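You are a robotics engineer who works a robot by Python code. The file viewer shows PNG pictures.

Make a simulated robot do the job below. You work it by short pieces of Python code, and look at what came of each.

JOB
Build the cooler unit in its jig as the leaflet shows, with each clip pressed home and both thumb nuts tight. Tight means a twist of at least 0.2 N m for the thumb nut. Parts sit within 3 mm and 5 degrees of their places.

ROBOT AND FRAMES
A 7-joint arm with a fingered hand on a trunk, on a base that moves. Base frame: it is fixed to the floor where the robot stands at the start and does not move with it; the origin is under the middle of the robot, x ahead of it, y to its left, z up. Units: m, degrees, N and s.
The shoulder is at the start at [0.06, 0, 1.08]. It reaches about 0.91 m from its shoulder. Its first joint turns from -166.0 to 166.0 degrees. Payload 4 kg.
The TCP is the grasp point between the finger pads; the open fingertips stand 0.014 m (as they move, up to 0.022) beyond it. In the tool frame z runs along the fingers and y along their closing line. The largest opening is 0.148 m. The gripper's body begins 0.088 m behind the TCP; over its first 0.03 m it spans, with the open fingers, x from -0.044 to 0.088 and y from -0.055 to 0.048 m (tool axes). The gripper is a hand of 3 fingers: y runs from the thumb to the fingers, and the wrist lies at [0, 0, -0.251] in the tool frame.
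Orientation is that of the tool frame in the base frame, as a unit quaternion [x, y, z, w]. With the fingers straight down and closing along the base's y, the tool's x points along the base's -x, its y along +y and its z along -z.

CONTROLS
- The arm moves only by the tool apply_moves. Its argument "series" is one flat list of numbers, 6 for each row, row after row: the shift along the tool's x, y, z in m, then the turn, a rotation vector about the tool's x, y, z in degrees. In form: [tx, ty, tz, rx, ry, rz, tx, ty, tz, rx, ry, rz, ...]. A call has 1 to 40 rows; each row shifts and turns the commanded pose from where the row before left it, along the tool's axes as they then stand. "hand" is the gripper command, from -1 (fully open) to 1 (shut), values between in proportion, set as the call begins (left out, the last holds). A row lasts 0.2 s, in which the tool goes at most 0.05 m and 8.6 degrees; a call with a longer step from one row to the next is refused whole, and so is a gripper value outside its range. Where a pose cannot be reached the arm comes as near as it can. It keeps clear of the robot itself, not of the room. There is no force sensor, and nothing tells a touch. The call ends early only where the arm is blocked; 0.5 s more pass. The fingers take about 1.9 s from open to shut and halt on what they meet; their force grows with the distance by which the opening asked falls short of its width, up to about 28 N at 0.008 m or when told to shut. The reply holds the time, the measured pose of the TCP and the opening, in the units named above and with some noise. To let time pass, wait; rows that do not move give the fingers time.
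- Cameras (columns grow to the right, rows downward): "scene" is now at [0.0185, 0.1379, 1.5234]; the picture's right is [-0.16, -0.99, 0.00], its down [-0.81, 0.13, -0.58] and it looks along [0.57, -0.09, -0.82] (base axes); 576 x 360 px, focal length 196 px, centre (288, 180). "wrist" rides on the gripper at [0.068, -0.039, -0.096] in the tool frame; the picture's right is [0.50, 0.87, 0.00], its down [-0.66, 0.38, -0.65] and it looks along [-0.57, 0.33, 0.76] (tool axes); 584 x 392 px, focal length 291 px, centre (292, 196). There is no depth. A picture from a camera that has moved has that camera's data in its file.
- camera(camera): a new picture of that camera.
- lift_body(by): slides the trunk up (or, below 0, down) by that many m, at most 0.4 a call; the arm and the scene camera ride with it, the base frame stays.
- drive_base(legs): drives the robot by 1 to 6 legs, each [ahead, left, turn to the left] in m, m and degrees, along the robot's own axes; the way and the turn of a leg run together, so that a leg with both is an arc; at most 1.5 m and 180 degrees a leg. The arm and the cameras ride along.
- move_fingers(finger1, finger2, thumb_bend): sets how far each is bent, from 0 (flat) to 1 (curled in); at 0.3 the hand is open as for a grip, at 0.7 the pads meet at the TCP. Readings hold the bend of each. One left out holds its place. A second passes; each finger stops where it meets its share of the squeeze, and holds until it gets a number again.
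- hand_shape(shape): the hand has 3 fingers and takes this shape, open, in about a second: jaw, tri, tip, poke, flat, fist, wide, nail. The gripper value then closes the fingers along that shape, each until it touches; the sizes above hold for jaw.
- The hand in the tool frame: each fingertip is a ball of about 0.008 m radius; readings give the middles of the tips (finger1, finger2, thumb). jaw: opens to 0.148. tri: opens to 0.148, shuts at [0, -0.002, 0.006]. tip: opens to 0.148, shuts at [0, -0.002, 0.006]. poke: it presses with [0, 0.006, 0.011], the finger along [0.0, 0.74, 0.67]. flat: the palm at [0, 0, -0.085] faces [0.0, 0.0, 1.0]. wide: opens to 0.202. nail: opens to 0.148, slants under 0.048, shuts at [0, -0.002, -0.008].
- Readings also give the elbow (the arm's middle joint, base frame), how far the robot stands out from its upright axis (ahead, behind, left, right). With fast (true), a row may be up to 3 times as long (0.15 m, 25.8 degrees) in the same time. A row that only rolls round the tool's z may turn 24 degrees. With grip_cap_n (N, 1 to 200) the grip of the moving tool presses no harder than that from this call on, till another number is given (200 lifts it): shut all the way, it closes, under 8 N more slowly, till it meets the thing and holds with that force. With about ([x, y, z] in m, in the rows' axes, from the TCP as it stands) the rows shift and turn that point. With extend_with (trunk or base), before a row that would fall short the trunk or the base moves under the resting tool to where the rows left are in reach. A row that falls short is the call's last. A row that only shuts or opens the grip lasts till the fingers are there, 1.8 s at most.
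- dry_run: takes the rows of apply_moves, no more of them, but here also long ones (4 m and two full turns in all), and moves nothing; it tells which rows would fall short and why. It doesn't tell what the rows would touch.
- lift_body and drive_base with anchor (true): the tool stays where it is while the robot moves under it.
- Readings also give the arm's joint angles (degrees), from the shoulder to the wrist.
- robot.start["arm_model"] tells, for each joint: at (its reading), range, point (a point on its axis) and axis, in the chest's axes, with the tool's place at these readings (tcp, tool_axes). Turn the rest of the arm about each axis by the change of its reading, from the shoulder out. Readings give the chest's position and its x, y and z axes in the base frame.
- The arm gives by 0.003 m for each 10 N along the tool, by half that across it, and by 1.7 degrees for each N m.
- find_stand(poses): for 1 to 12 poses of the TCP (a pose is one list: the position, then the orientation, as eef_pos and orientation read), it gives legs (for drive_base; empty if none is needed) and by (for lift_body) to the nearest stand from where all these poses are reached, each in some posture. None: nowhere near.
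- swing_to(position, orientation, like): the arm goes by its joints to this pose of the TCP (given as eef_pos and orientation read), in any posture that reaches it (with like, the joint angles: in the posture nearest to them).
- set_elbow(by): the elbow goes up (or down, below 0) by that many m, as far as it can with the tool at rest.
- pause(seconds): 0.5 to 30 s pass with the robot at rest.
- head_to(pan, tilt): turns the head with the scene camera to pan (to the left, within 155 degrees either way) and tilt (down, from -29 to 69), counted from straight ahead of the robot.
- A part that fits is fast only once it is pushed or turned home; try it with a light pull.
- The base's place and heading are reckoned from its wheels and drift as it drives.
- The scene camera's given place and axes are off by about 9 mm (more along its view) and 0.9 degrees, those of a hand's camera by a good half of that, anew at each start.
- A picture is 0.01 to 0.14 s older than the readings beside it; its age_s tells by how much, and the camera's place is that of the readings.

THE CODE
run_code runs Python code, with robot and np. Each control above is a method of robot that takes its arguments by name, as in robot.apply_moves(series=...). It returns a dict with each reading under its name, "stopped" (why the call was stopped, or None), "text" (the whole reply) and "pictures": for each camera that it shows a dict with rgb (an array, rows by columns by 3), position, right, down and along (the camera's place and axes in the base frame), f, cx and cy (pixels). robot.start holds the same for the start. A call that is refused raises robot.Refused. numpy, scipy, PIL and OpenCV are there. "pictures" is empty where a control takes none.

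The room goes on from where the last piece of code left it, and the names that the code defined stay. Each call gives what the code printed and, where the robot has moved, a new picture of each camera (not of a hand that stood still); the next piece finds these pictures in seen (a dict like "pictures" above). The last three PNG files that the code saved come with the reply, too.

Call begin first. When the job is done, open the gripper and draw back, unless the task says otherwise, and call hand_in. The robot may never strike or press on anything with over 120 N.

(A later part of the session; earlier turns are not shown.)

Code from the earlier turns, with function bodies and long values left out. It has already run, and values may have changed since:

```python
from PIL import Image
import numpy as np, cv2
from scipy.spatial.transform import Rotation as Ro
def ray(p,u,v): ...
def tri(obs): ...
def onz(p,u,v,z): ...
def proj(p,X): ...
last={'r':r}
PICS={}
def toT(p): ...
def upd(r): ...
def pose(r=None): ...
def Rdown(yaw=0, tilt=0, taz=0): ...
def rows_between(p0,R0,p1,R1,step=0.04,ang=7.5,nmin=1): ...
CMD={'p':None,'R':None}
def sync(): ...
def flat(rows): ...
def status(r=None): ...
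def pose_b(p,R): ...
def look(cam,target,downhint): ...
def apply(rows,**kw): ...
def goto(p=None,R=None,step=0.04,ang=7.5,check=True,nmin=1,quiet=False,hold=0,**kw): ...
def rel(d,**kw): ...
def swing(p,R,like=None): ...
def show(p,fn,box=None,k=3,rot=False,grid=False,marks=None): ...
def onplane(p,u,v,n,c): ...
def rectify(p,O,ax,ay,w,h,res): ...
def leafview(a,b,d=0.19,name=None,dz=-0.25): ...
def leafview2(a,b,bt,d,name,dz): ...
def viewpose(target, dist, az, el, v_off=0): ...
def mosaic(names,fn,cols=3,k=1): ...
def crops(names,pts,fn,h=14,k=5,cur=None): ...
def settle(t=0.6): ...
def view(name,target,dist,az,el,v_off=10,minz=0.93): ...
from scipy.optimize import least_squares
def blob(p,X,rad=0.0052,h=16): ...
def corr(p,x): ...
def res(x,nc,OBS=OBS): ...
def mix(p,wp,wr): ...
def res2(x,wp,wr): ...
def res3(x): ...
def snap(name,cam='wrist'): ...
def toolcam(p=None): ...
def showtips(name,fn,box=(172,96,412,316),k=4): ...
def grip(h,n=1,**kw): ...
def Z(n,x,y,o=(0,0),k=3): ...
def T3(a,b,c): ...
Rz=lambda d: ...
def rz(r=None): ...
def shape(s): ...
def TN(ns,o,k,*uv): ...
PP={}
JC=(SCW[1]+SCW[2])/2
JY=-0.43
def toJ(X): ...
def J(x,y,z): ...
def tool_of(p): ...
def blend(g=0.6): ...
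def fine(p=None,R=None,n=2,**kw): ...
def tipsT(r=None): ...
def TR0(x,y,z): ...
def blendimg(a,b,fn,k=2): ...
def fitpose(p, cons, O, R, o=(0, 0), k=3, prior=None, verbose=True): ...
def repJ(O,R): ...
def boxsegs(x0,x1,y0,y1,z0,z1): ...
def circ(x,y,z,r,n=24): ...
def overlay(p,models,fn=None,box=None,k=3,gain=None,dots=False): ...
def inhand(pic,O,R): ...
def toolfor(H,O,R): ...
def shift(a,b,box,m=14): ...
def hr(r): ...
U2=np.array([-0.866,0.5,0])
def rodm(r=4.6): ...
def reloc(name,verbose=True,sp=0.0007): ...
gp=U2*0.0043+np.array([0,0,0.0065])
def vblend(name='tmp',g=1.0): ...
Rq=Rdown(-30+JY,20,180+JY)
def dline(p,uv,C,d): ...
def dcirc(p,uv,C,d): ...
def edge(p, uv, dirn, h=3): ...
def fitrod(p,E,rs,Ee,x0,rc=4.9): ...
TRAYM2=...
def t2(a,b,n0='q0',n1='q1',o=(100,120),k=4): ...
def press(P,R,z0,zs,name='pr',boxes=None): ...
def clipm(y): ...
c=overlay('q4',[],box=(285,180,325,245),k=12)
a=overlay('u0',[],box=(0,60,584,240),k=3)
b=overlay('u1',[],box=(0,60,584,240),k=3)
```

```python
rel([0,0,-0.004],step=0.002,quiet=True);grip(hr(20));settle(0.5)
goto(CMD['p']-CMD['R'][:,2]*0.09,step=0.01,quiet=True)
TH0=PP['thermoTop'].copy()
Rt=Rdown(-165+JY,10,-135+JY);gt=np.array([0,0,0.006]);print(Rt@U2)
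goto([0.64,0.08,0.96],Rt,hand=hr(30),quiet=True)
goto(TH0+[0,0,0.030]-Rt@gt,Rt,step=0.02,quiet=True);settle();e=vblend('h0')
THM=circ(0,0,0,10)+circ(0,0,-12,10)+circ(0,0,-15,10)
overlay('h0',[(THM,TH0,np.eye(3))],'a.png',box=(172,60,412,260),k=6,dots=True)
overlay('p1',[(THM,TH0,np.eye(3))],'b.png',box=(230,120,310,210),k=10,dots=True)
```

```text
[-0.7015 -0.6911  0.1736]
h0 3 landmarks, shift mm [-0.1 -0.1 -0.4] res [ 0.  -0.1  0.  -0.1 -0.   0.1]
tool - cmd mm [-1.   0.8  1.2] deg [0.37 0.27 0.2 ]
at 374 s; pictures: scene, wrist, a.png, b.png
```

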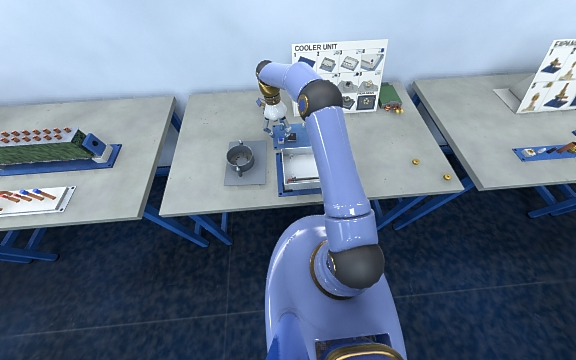

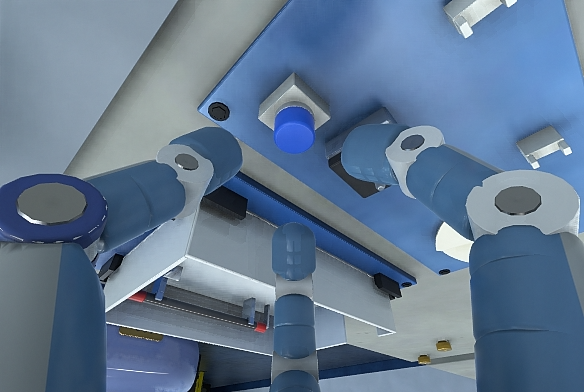

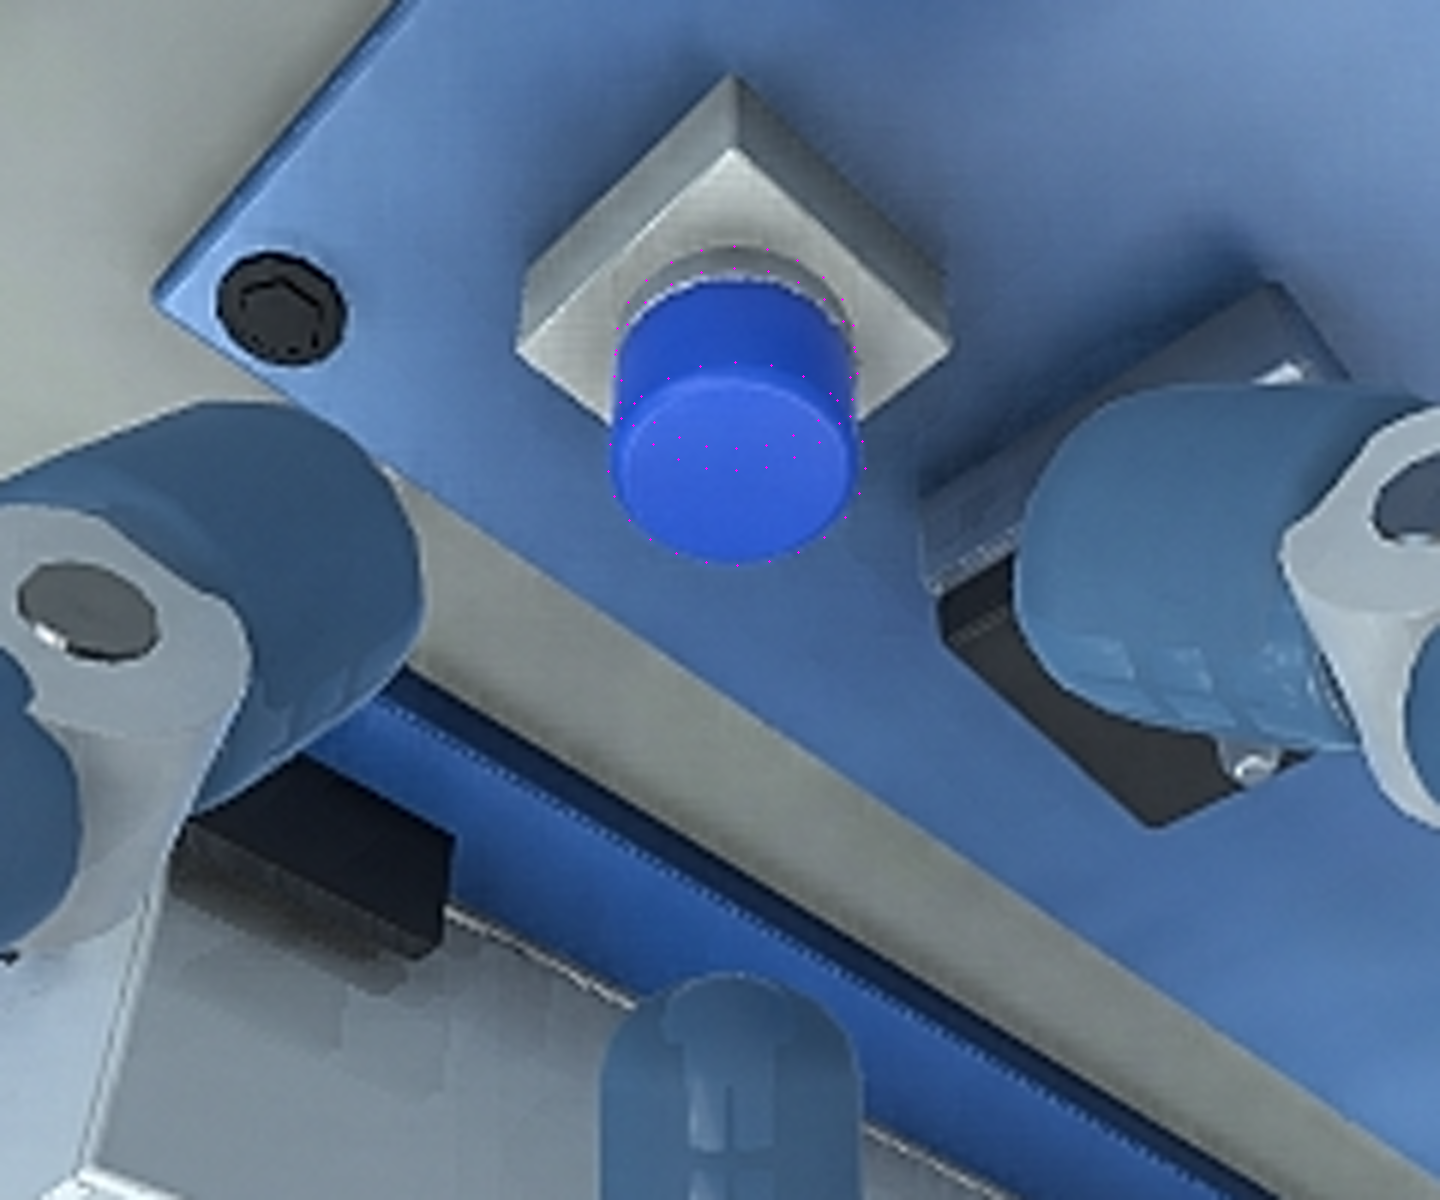

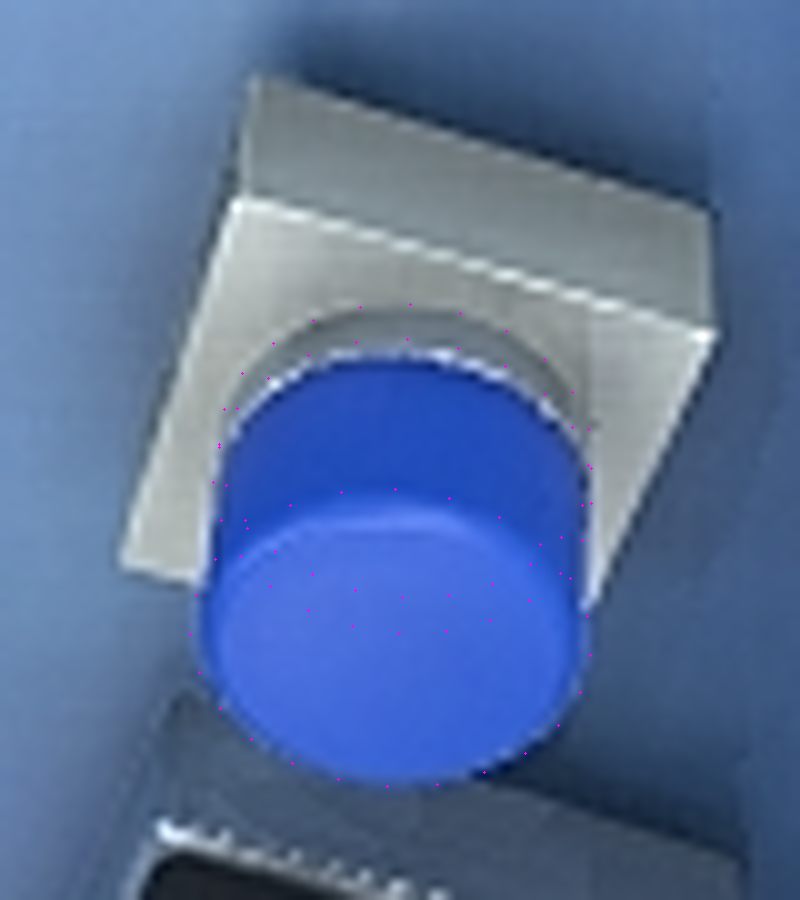

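```python
def vfix(name='tmp',g=1.0,gr=0.7):
    snap(name);q=reloc(name);t,Q=tool_of(q);e=t-CMD['p'];rv=Ro.from_matrix(Q@CMD['R'].T).as_rotvec()
    print('tool - cmd mm',(e*1000).round(1),'deg',np.degrees(rv).round(2))
    CMD['p']=CMD['p']+g*e;CMD['R']=Ro.from_rotvec(gr*rv).as_matrix()@CMD['R'];return e
vfix()
G=TH0+[0,0,-0.0059]
goto(G+[0,0,0.012]-Rt@gt,Rt,step=0.008,quiet=True,hand=hr(24));settle();vfix(g=0.7)
goto(G-Rt@gt,Rt,step=0.004,quiet=True);settle();vblend('h1')
grip(1,grip_cap_n=8);settle(1.0);print(rz(),last['r']['fingertips']);vblend('h2')
rel([0,0,0.008],step=0.002,quiet=True);settle(0.5);snap('h3');reloc('h3')
rel([0,0,0.015],step=0.003);settle();print(rz());vblend('h4')
Image.fromarray(np.vstack([np.hstack([overlay(n,[],box=(212,100,372,250),k=5) for n in pr]) for pr in (('h1','h2'),('h3','h4'))])[:,:]).save('a.png')
```

```text
tmp 3 landmarks, shift mm [-0.1 -0.1 -0.4] res [ 0.  -0.1  0.  -0.1 -0.   0.1]
tool - cmd mm [-1.   0.8  1.2] deg [0.37 0.27 0.2 ]
tmp 2 landmarks, shift mm [-0.2  0.4 -0.7] res [-0.1 -0.1  0.  -0.1]
tool - cmd mm [-0.2  1.3 -0.4] deg [-0.01  0.1   0.26]
h1 1 landmarks, shift mm [ 0.4 -0.1 -0.2] res [ 0.1 -0. ]
tool - cmd mm [ 0.1 -1.1 -0.9] deg [0.01 0.08 0.19]
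r [17.  15.3 15. ] z [6.  5.1 6.8] [[0.0151, 0.0079, 0.006], [-0.013, 0.008, 0.0051], [0.0001, -0.015, 0.0068]]
h2 1 landmarks, shift mm [ 0.3 -0.2  0. ] res [ 0.1 -0. ]
tool - cmd mm [0.8 0.9 0. ] deg [ 0.07 -0.05  0.2 ]
h3 2 landmarks, shift mm [ 0.4  1.1 -0.8] res [-0.1  0.1 -0.  -0.1]
t 383 p [0.7256 0.1256 0.8742] z-axis [-0.125 -0.122 -0.985] yaw -164.9 grip 0.0156 bend [0.66, 0.66, 0.66] | err mm [-0.5 -0.4  0.3] deg [0.  0.1 0.1]
r [16.  14.8 15. ] z [5.5 5.5 6.8]
h4 2 landmarks, shift mm [ 0.2  0.6 -0.2] res [-0.1  0.1  0.  -0.1]
tool - cmd mm [ 0.5  0.7 -0.2] deg [0.1  0.14 0.18]
at 384 s; pictures: scene, wrist, a.png
```

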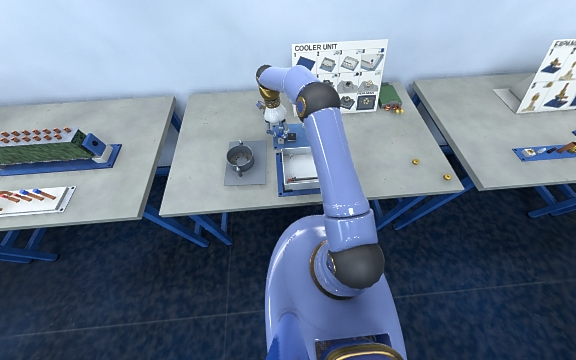

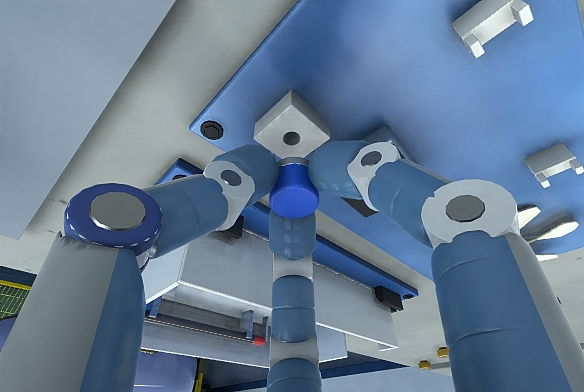

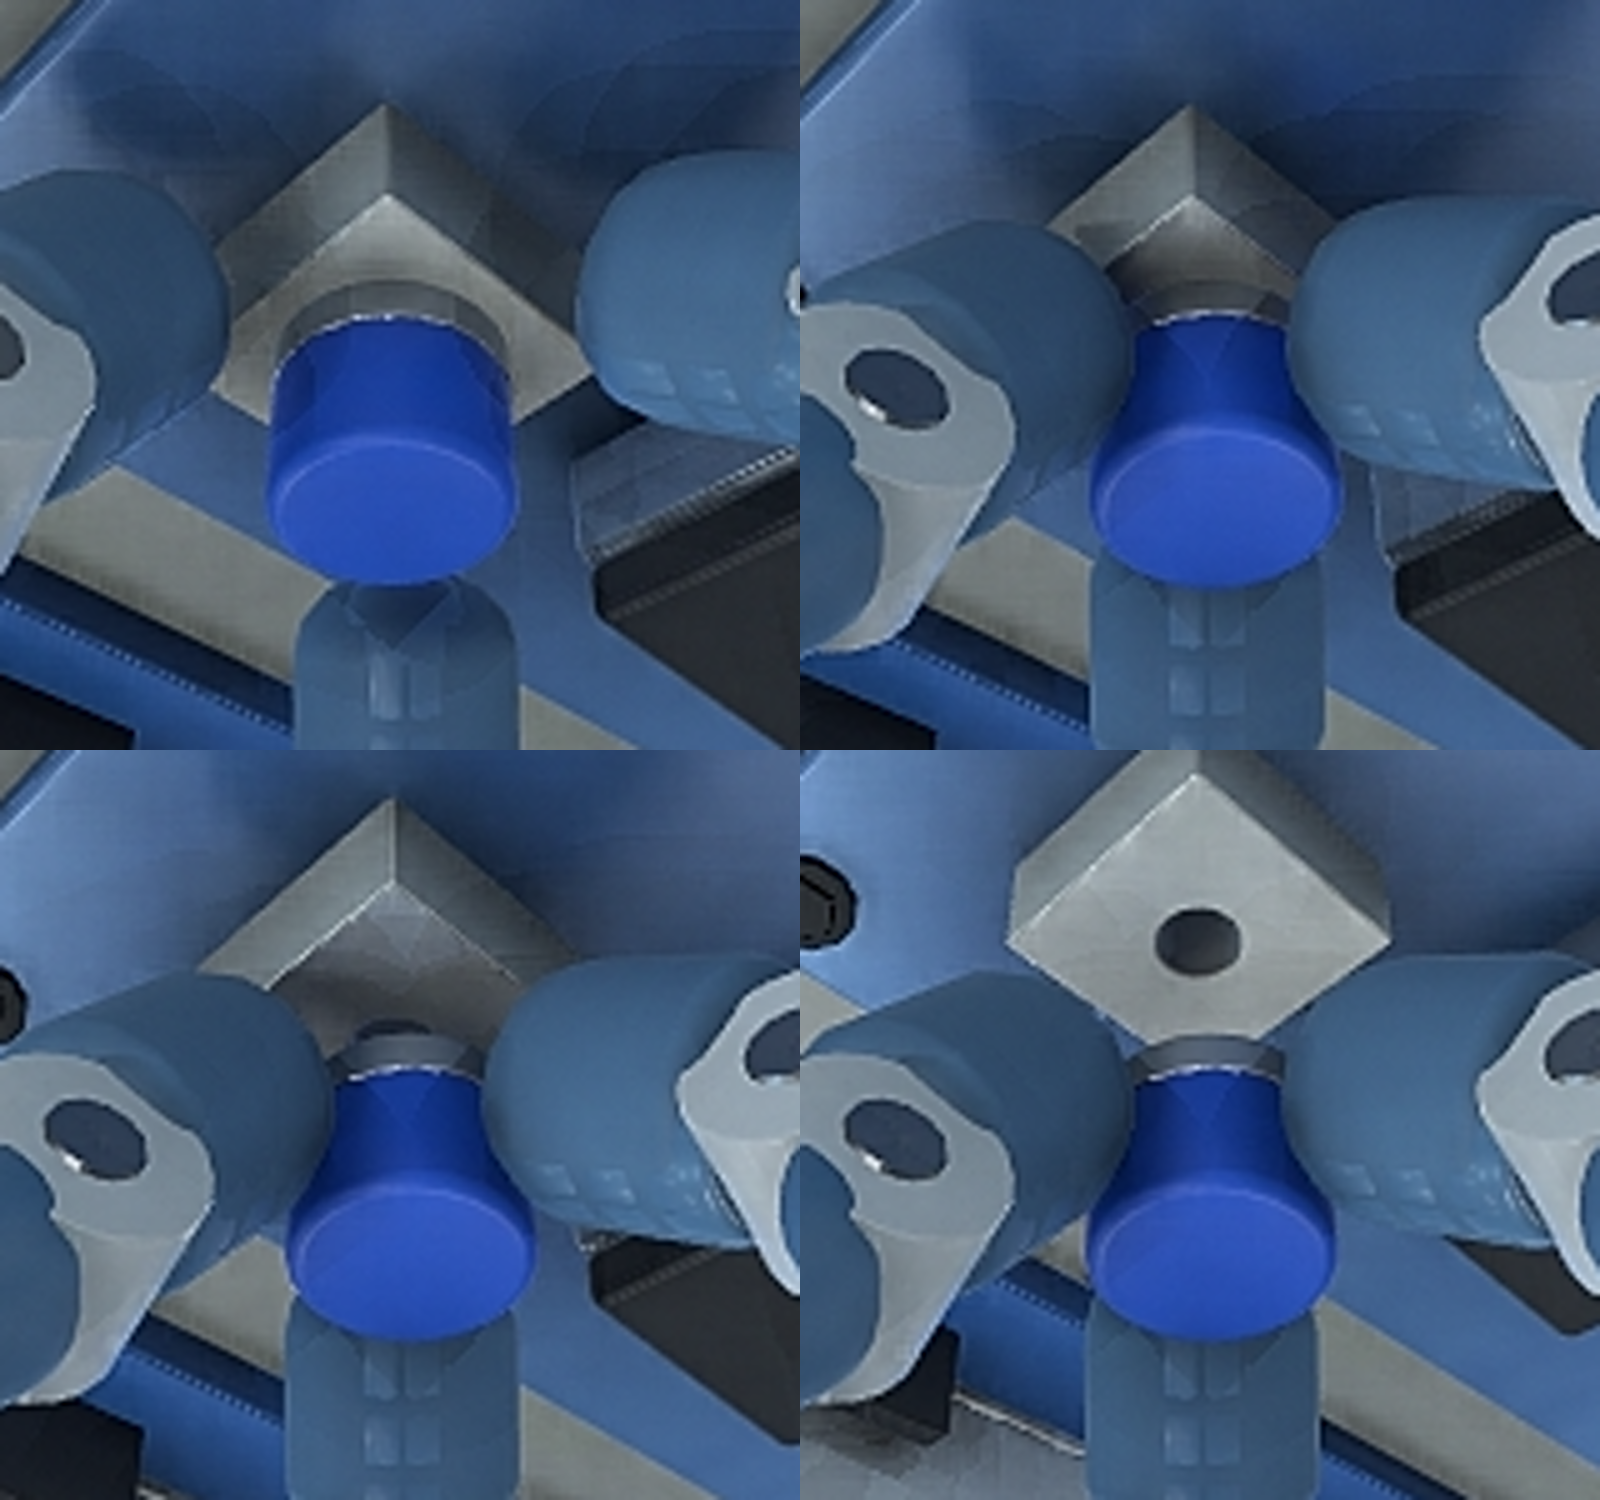

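```python
p=PICS['h4'];print('hole',onz(p,291.6,138.4,0.836),TH0, onz(p,283,138.4,0.836)-onz(p,300.2,138.4,0.836))
Ob=TH0+[0,0,0.023-0.015]+p['right']*0.0011+p['down']*0.00025     # centre of the disc's underside
Rb=Ro.from_rotvec(np.cross([0,0,1],p['right'])*np.radians(1.7)).as_matrix()
H=inhand('h4',Ob,Rb)
THM=circ(0,0,15,9.7)+circ(0,0,3,10)+circ(0,0,0,10)+circ(0,0,-6,3,10)
overlay('h4',[(THM,Ob,Rb)],'b.png',box=(242,120,342,230),k=8,dots=True)
rel([0,0,0.06],step=0.01,quiet=True)
POST=J(-56.2,-85.5,25.4)
goto(*toolfor(H,POST+[0,0,0.075],np.eye(3)),step=0.02,quiet=True)
goto(*toolfor(H,POST+[0,0,0.030],np.eye(3)),step=0.008,quiet=True);settle();vblend('h5')
t,Q=tool_of('h5')
overlay('h5',[(TRAYM2+circ(-56.2,-85.5,25.4,4),JC,Rz(JY)),(THM,t+Q@H[0],Q@H[1])],'a.png',dots=True)
```

```text
hole [0.7255 0.1256 0.836 ] [0.7254 0.1252 0.8509] [-0.0056  0.0058  0.    ]
h5 no landmarks
tool - cmd mm [ 0.5 -0.1 -1.1] deg [-0.01 -0.31 -0.04]
at 391 s; pictures: scene, wrist, b.png, a.png
```

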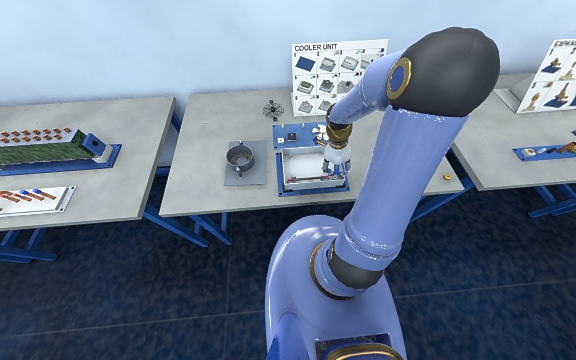

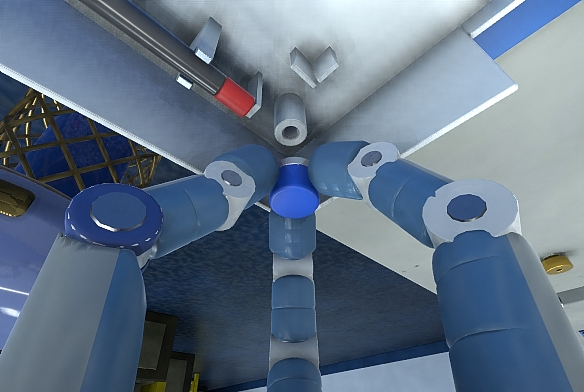

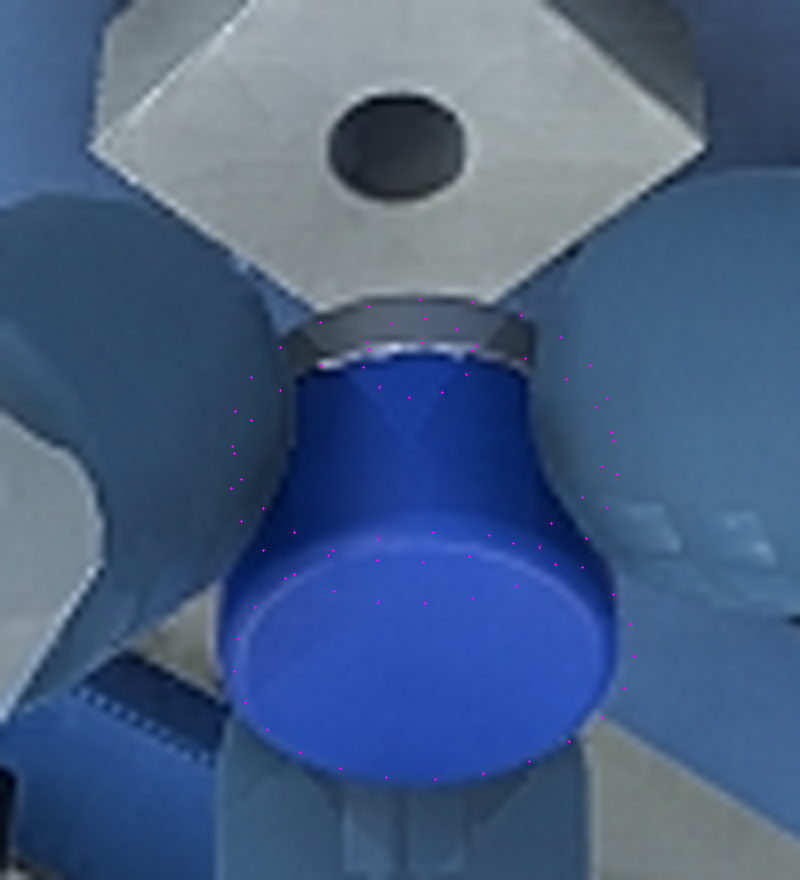

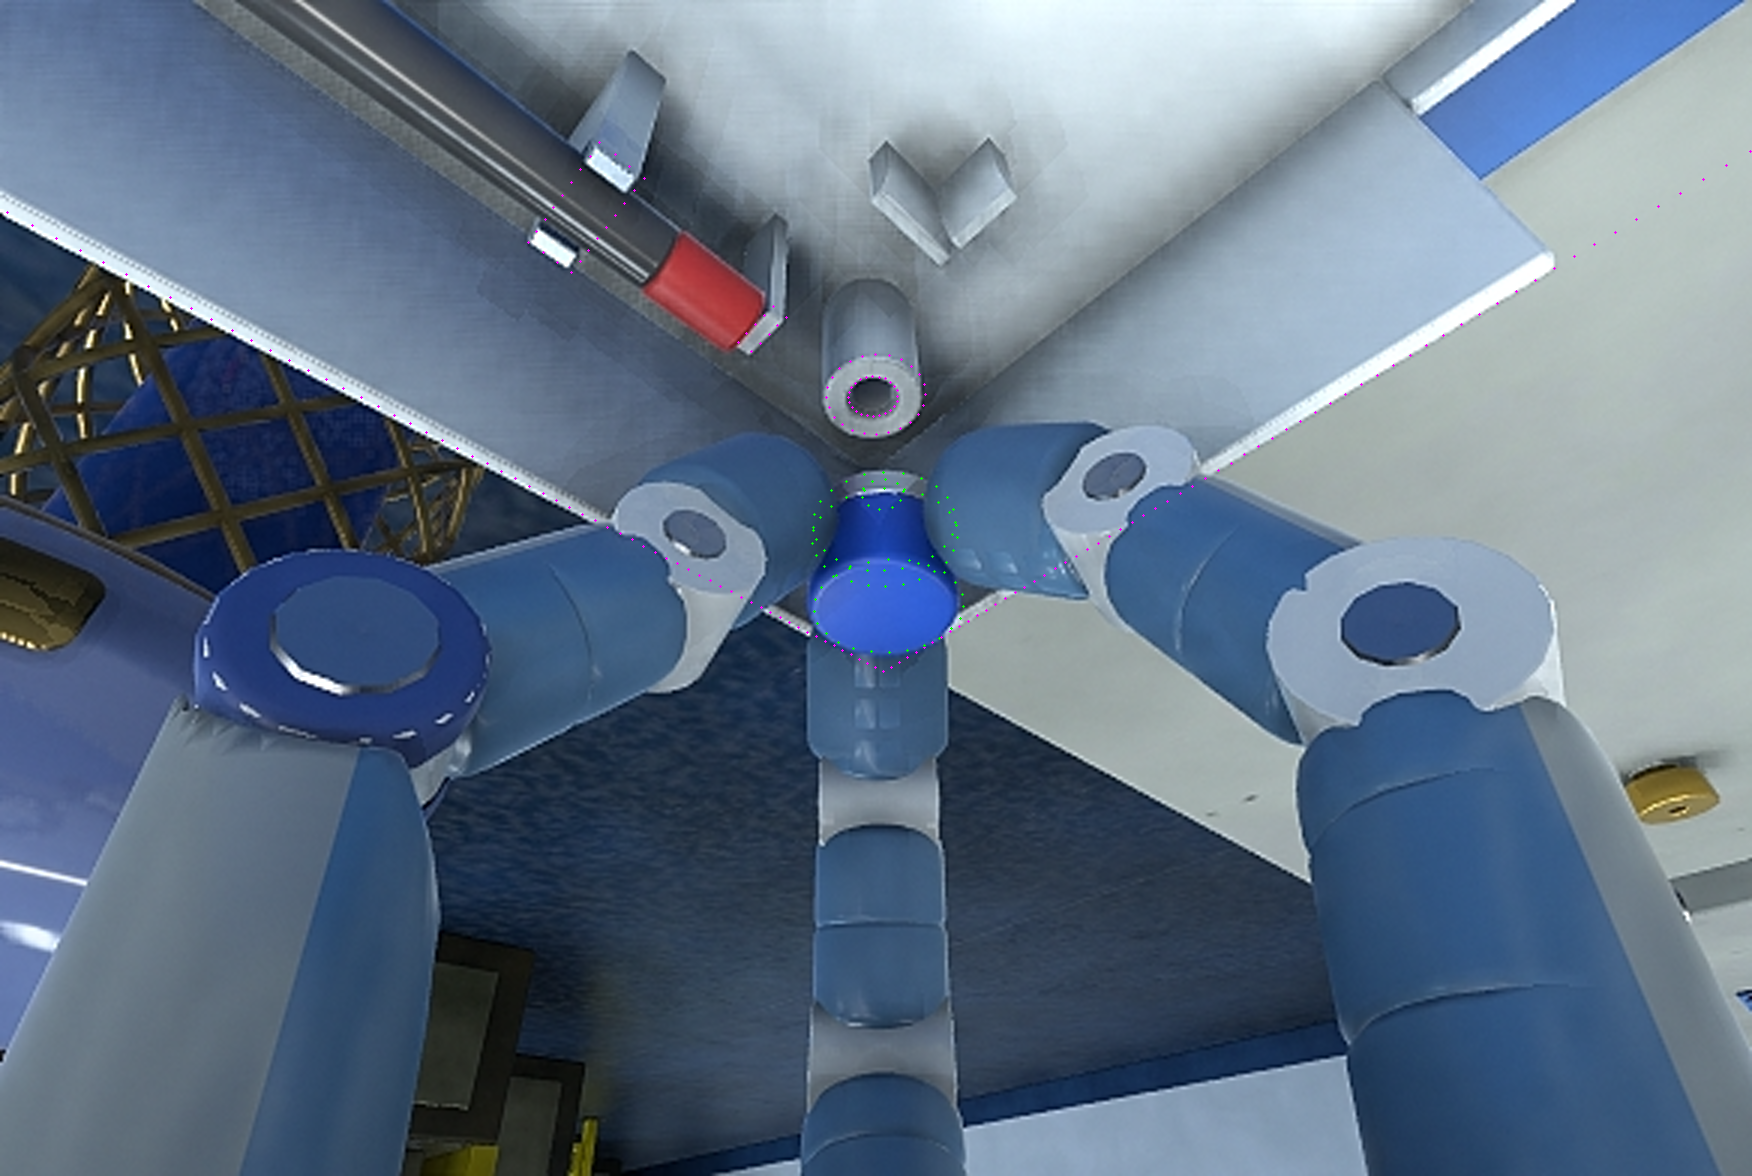

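```python
H=inhand('h4',Ob-PICS['h4']['right']*0.0006,Rb)
def relocpts(name,obs,sp=0.0007,o=(0,0),k=1):
    p=PICS[name]
    def f(x):
        q=corr(p,x);return np.r_[np.concatenate([proj(q,X)-(np.array(o)+np.array(uv)/k) for X,uv in obs])/0.4,x[:3]/sp,x[3:]/np.radians(0.05)]
    s=least_squares(f,np.zeros(6),x_scale=0.001);q=corr(p,s.x);print(name,'shift mm',((q['position']-p['position'])*1000).round(1),'res',(s.fun[:-6]*0.4).round(1));PICS[name]=q;return q
def part(name,H):
    t,Q=tool_of(name);return t+Q@H[0],Q@H[1]
relocpts('h5',[(POST,(872,396)),(J(-63.4,-34.3,32.6),(553,246)),(J(-49.3,-34.3,32.6),(610,169))],k=3)
O,R=part('h5',H);print((O-POST)*1000, (tool_of('h5')[0]-CMD['p'])*1000)
CMD['p']=CMD['p']+0.8*(tool_of('h5')[0]-CMD['p'])
goto(*toolfor(H,POST+[0,0,0.014],np.eye(3)),step=0.005,quiet=True);settle();vblend('h6')
overlay('h6',[(circ(-56.2,-85.5,25.4,8)+circ(-56.2,-85.5,25.4,4),JC,Rz(JY)),(THM,*part('h6',H))],'a.png',dots=True,box=(150,40,350,230),k=7)
```

```text
h5 shift mm [0.4 0.3 0.8] res [ 0.2  0.1 -0.4  0.5  0.2 -0.5]
[ 0.5848  0.5819 29.6035] [ 0.9247  0.1533 -0.3721]
h6 no landmarks
tool - cmd mm [-0.5  1.1 -1.1] deg [-0.06 -0.27 -0.08]
at 393 s; pictures: scene, wrist, a.png
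```

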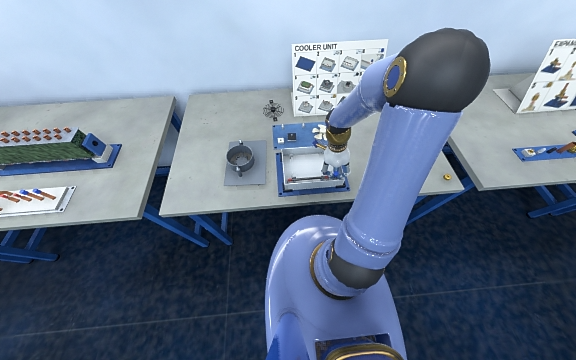

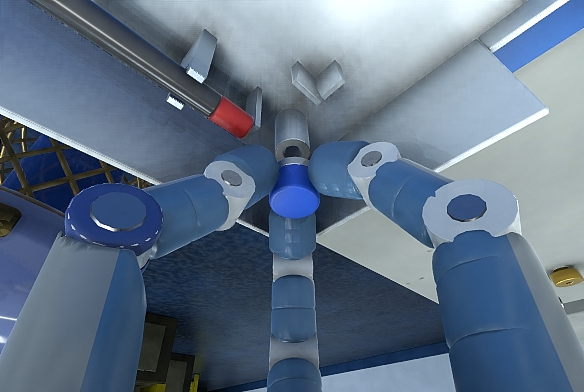

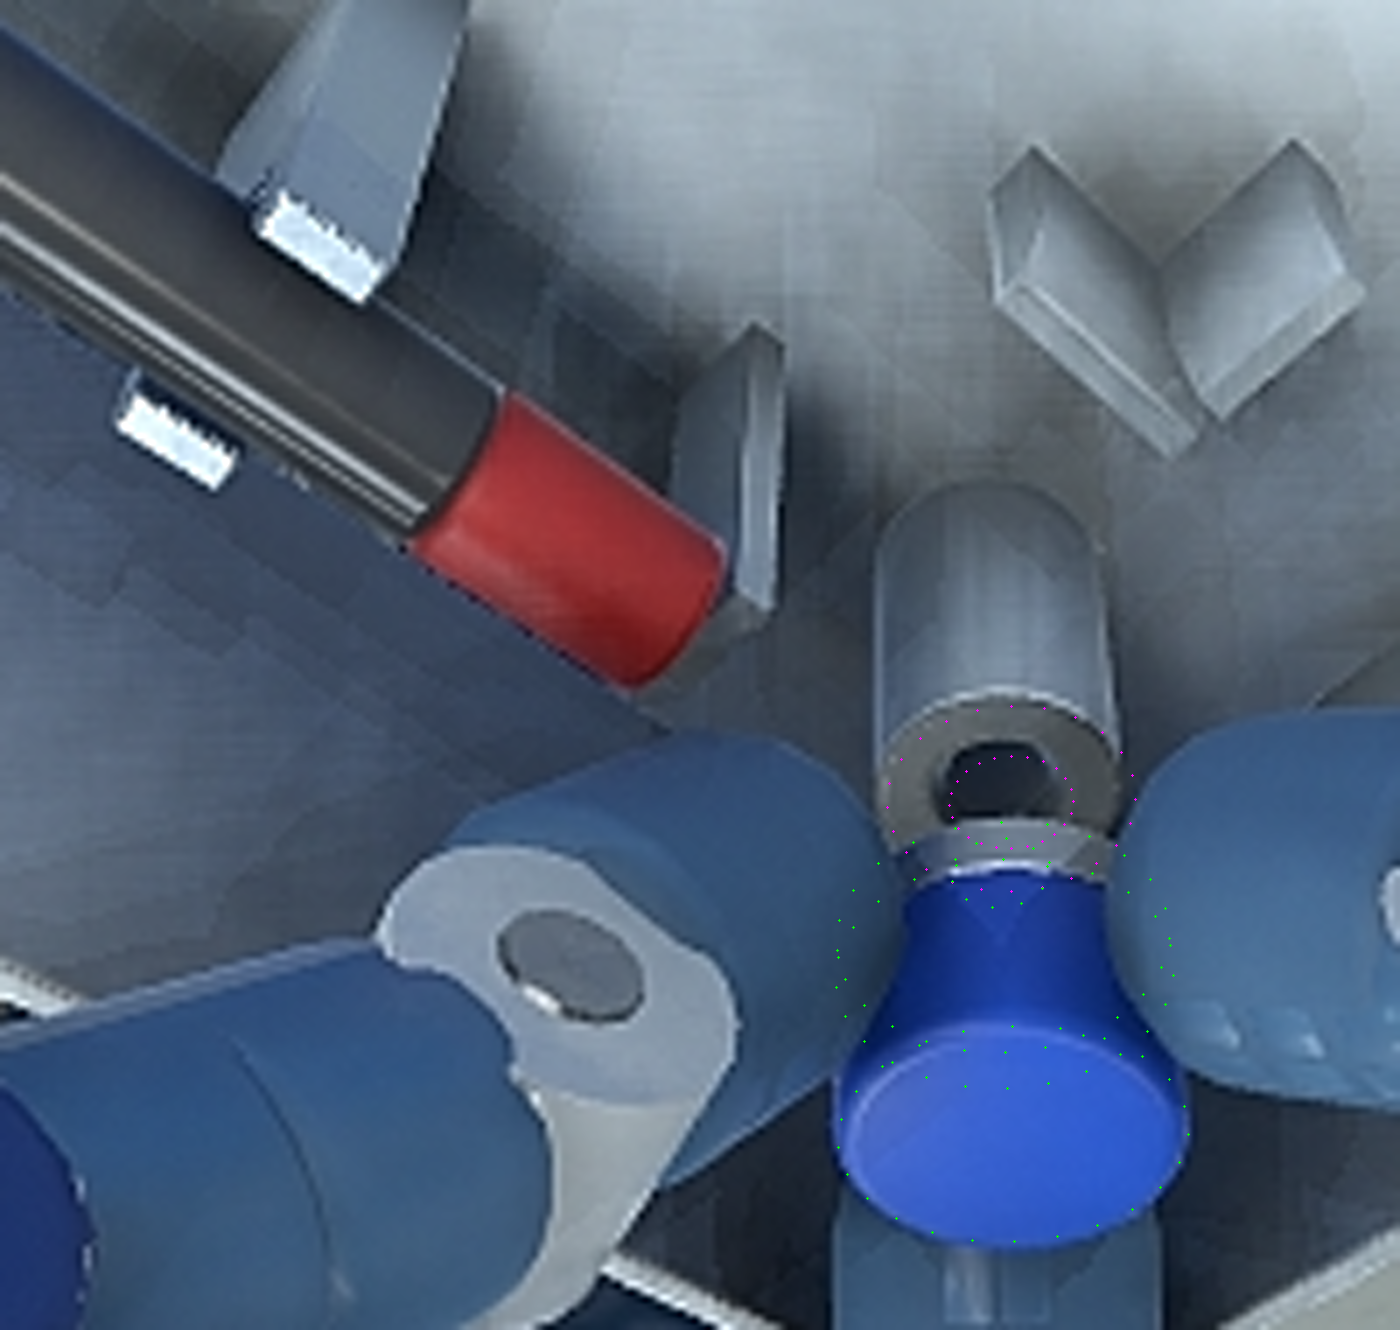

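```python
relocpts('h6',[(POST,(998,786)),(J(-63.4,-34.3,32.6),(177,441)),(J(-49.3,-34.3,32.6),(322,250))],k=7,o=(150,40))
O,R=part('h6',H);print((O-POST)*1000, (tool_of('h6')[0]-CMD['p'])*1000)
off=(O-POST-[0,0,0.014]);c0=CMD['p'].copy()-0.7*off
ns=[]
for z in (10,7,5,3,1):
    goto(c0+[0,0,(z-14)/1000],step=0.003,quiet=True);settle(0.5);snap('n%d'%z);ns.append('n%d'%z);status()
    sh=shift('h6',ns[-1],(268,180,322,222));print(z,sh,shift('h6',ns[-1],(288,56,348,108),m=25),rz())
    if np.hypot(*sh[:2])>2.5: break
Image.fromarray(np.hstack([overlay(n,[],box=(252,100,332,250),k=4) for n in ns])).save('a.png')
```

```text
h6 shift mm [ 0.1 -1.   0.9] res [ 0.1  0.  -0.2  0.4  0.2 -0.3]
[-0.2993  0.1188 13.9102] [-0.363   0.1361 -0.0893]
t 394 p [ 0.4967 -0.0706  0.8779] z-axis [-0.101 -0.144 -0.984] yaw -164.9 grip 0.0156 bend [0.66, 0.66, 0.66] | err mm [-2.1  0.7 -0.2] deg [-0.2 -0.2  0. ]
10 [0.0, -0.0, 1.0] [0.8, 6.1, 0.94] r [16.  15.7 15. ] z [5.5 5.2 6.8]
t 395 p [ 0.4966 -0.071   0.8743] z-axis [-0.101 -0.144 -0.984] yaw -164.9 grip 0.0156 bend [0.66, 0.66, 0.66] | err mm [-2.2  0.4 -0.8] deg [-0.2 -0.2  0. ]
7 [0.0, -0.0, 1.0] [0.4, 8.9, 0.89] r [16.  15.7 15. ] z [5.5 5.2 6.8]
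t 396 p [ 0.4989 -0.0706  0.8729] z-axis [-0.103 -0.144 -0.984] yaw -164.9 grip 0.0152 bend [0.66, 0.67, 0.66] | err mm [ 0.1  0.7 -0.2] deg [-0.2 -0.1  0. ]
5 [1.5, -0.9, 0.93] [1.1, 12.1, 0.87] r [16.3 15.3 14. ] z [5.8 4.5 6. ]
t 397 p [ 0.4975 -0.0719  0.8708] z-axis [-0.105 -0.144 -0.984] yaw -164.9 grip 0.0152 bend [0.66, 0.67, 0.66] | err mm [-1.2 -0.6 -0.3] deg [-0.2 -0.   0. ]
3 [1.9, -1.2, 0.94] [1.5, 14.7, 0.86] r [16.3 15.3 14. ] z [5.8 4.5 6. ]
t 398 p [ 0.4967 -0.0709  0.8722] z-axis [-0.107 -0.148 -0.983] yaw -164.8 grip 0.0153 bend [0.66, 0.67, 0.66] | err mm [-2.1  0.5  3.1] deg [-0.4  0.1  0.2]
1 [1.4, -0.8, 0.91] [0.9, 16.0, 0.86] r [15.6 15.3 14. ] z [4.5 4.5 6. ]
at 398 s; pictures: scene, wrist, a.png
```

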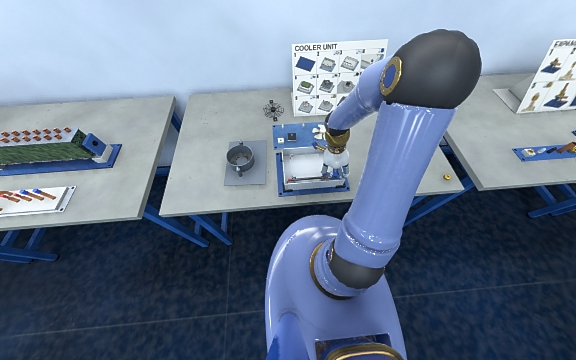

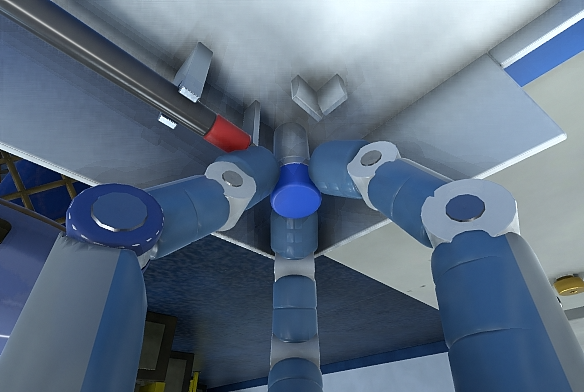

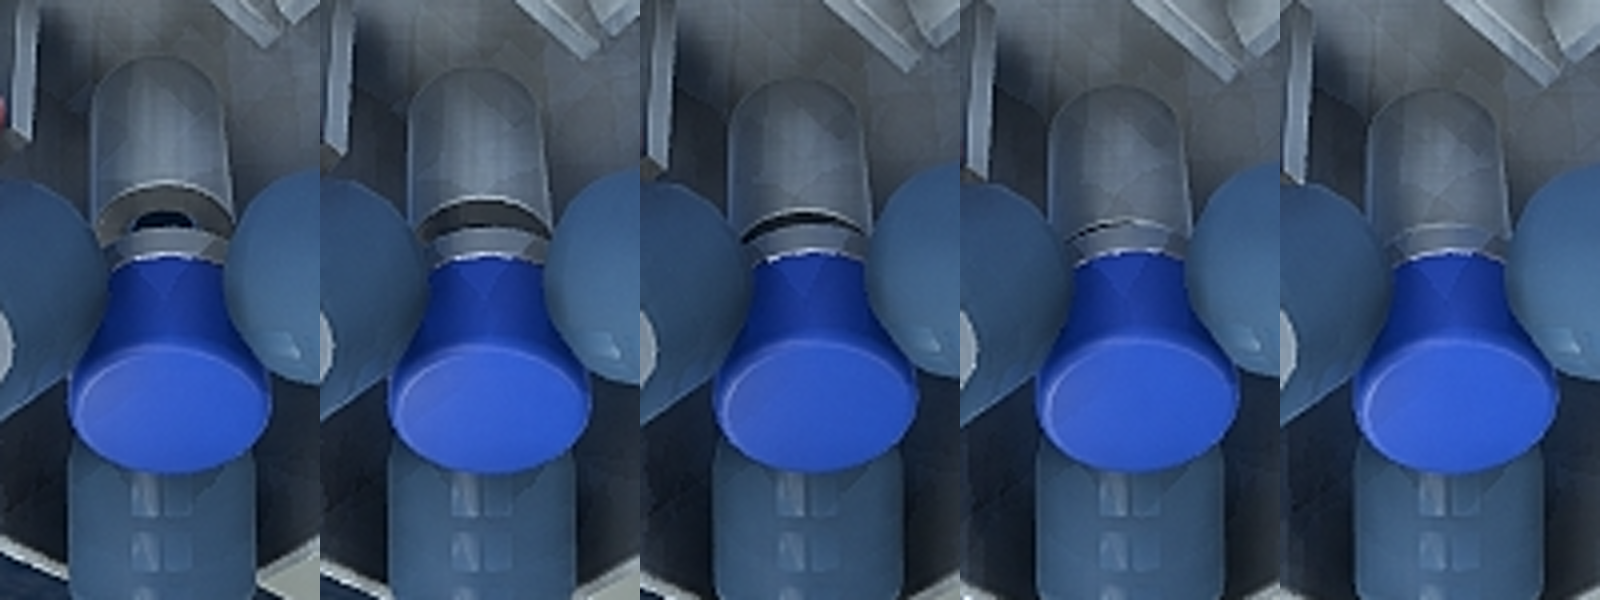

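```python
goto(c0+[0,0,(3-14)/1000],step=0.003,quiet=True)
grip(hr(19));settle(0.5);print(rz());snap('h7')
rel([0.0004,0.0004,0.006],step=0.002,quiet=True);rel([0,0,0.03],step=0.006,quiet=True);settle();snap('h8')
grip(1,grip_cap_n=200);settle();snap('h9')
Image.fromarray(np.hstack([overlay(n,[(THM,POST,np.eye(3))],box=(252,60,332,250),k=6,dots=True) for n in ('h7','h8','h9')])).save('a.png')
```

```text
r [19.1 16.5 16.1] z [5.8 4.5 5.1]
at 406 s; pictures: scene, wrist, a.png
```

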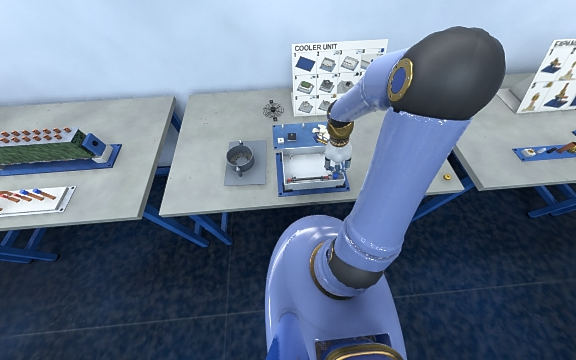

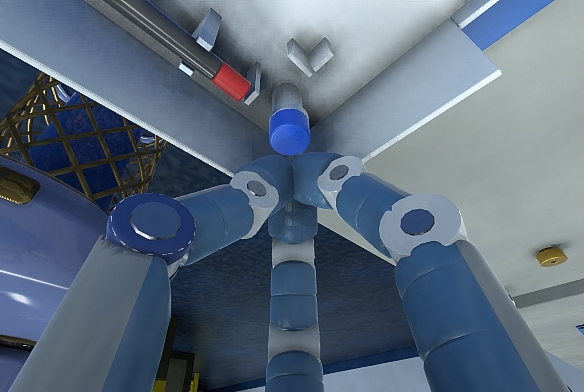

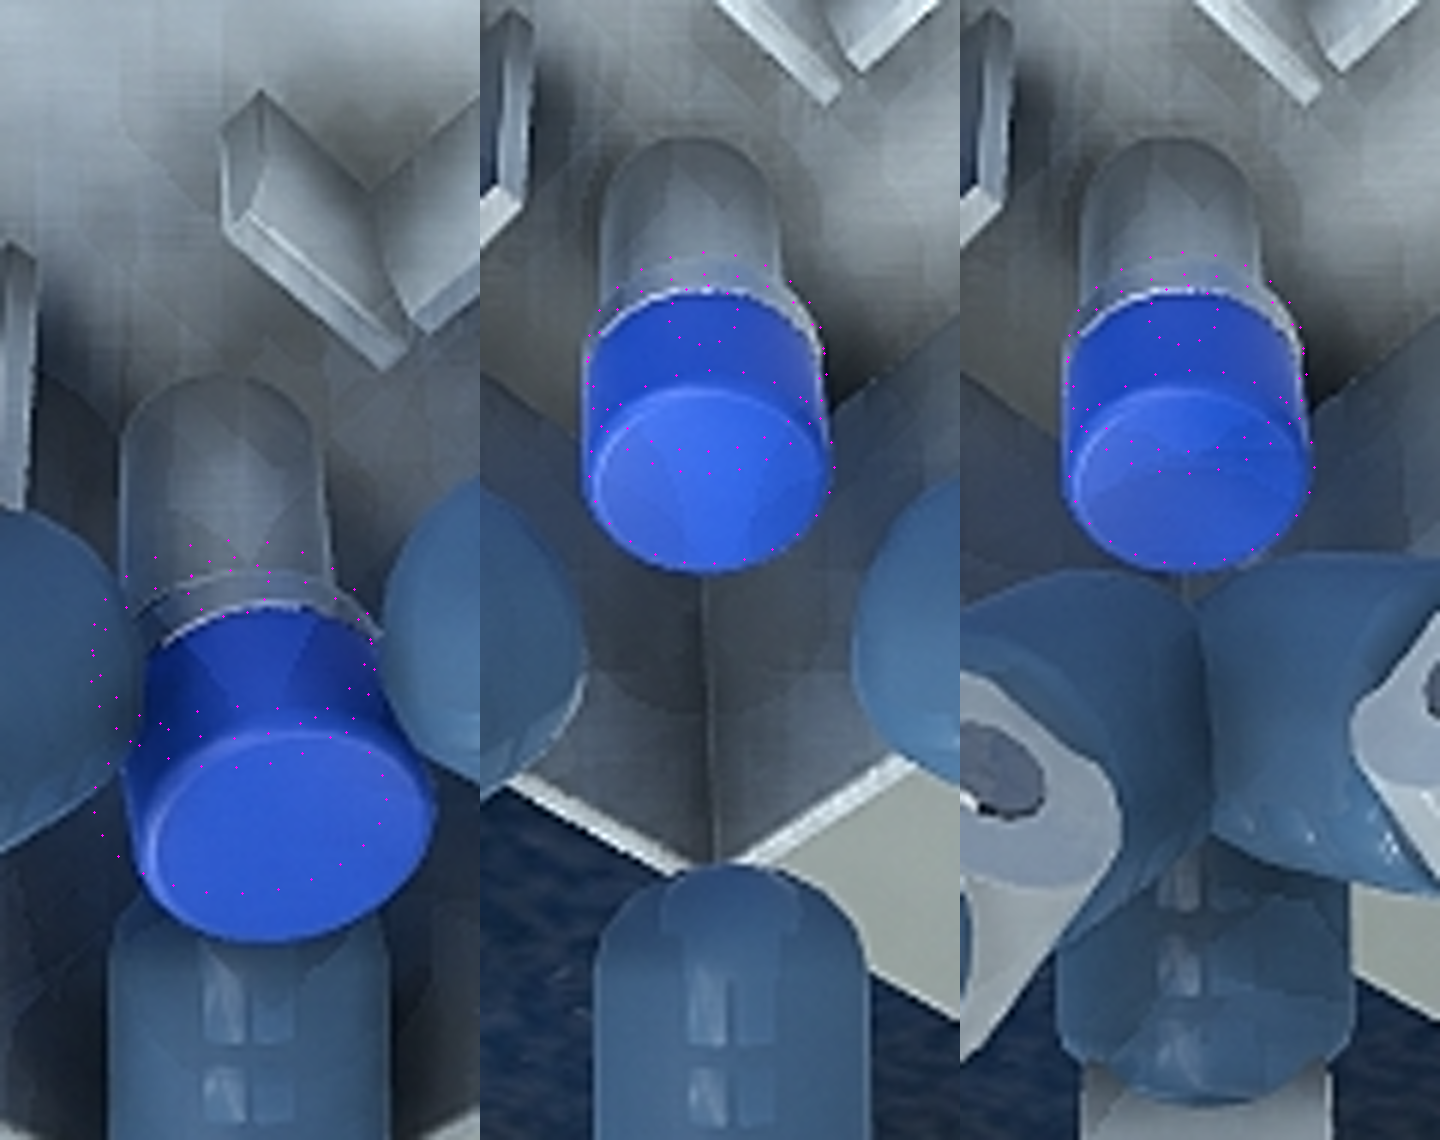

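```python
Rv2=Rdown(-165+JY)
goto(J(-56.2,-85.5,70),Rv2,quiet=True);settle();vblend()
ns=press((-56.2,-85.5),Rv2,60,[56,54,51,48,45,43])
goto(J(-56.2,-85.5,75),step=0.005,quiet=True);settle();snap('h10')
Image.fromarray(np.hstack([overlay(n,[],box=(252,80,332,230),k=3) for n in ns])).save('a.png')
overlay('h10',[(THM+circ(0,0,-22,8),POST,np.eye(3))],'b.png',box=(232,40,352,170),k=8,dots=True)
```

```text
tmp no landmarks
tool - cmd mm [-0.6 -0.  -1.1] deg [ 0.2  -0.17 -0.14]
56 tool z 58.0 err [-0.3 -0.5  2. ] r [5.7 6.1 5.9] z [6.1 6.4 5. ]
54 tool z 57.9 err [-0.3 -0.5  3.9] r [5.7 6.1 5.9] z [6.1 6.4 5. ]
51 tool z 57.5 err [-0.7 -0.   6.5] r [5.7 6.1 5.9] z [6.1 6.4 5. ]
48 tool z 57.3 err [-0.7 -0.3  9.3] r [4.9 5.3 5.9] z [6.  5.2 5. ]
45 tool z 56.3 err [-1.2 -0.5 11.3] r [4.9 5.3 5.9] z [6.  5.2 5. ]
43 tool z 56.2 err [-1.1 -0.6 13.2] r [4.9 5.3 5.9] z [6.  5.2 5. ]
at 417 s; pictures: scene, wrist, a.png, b.png
```

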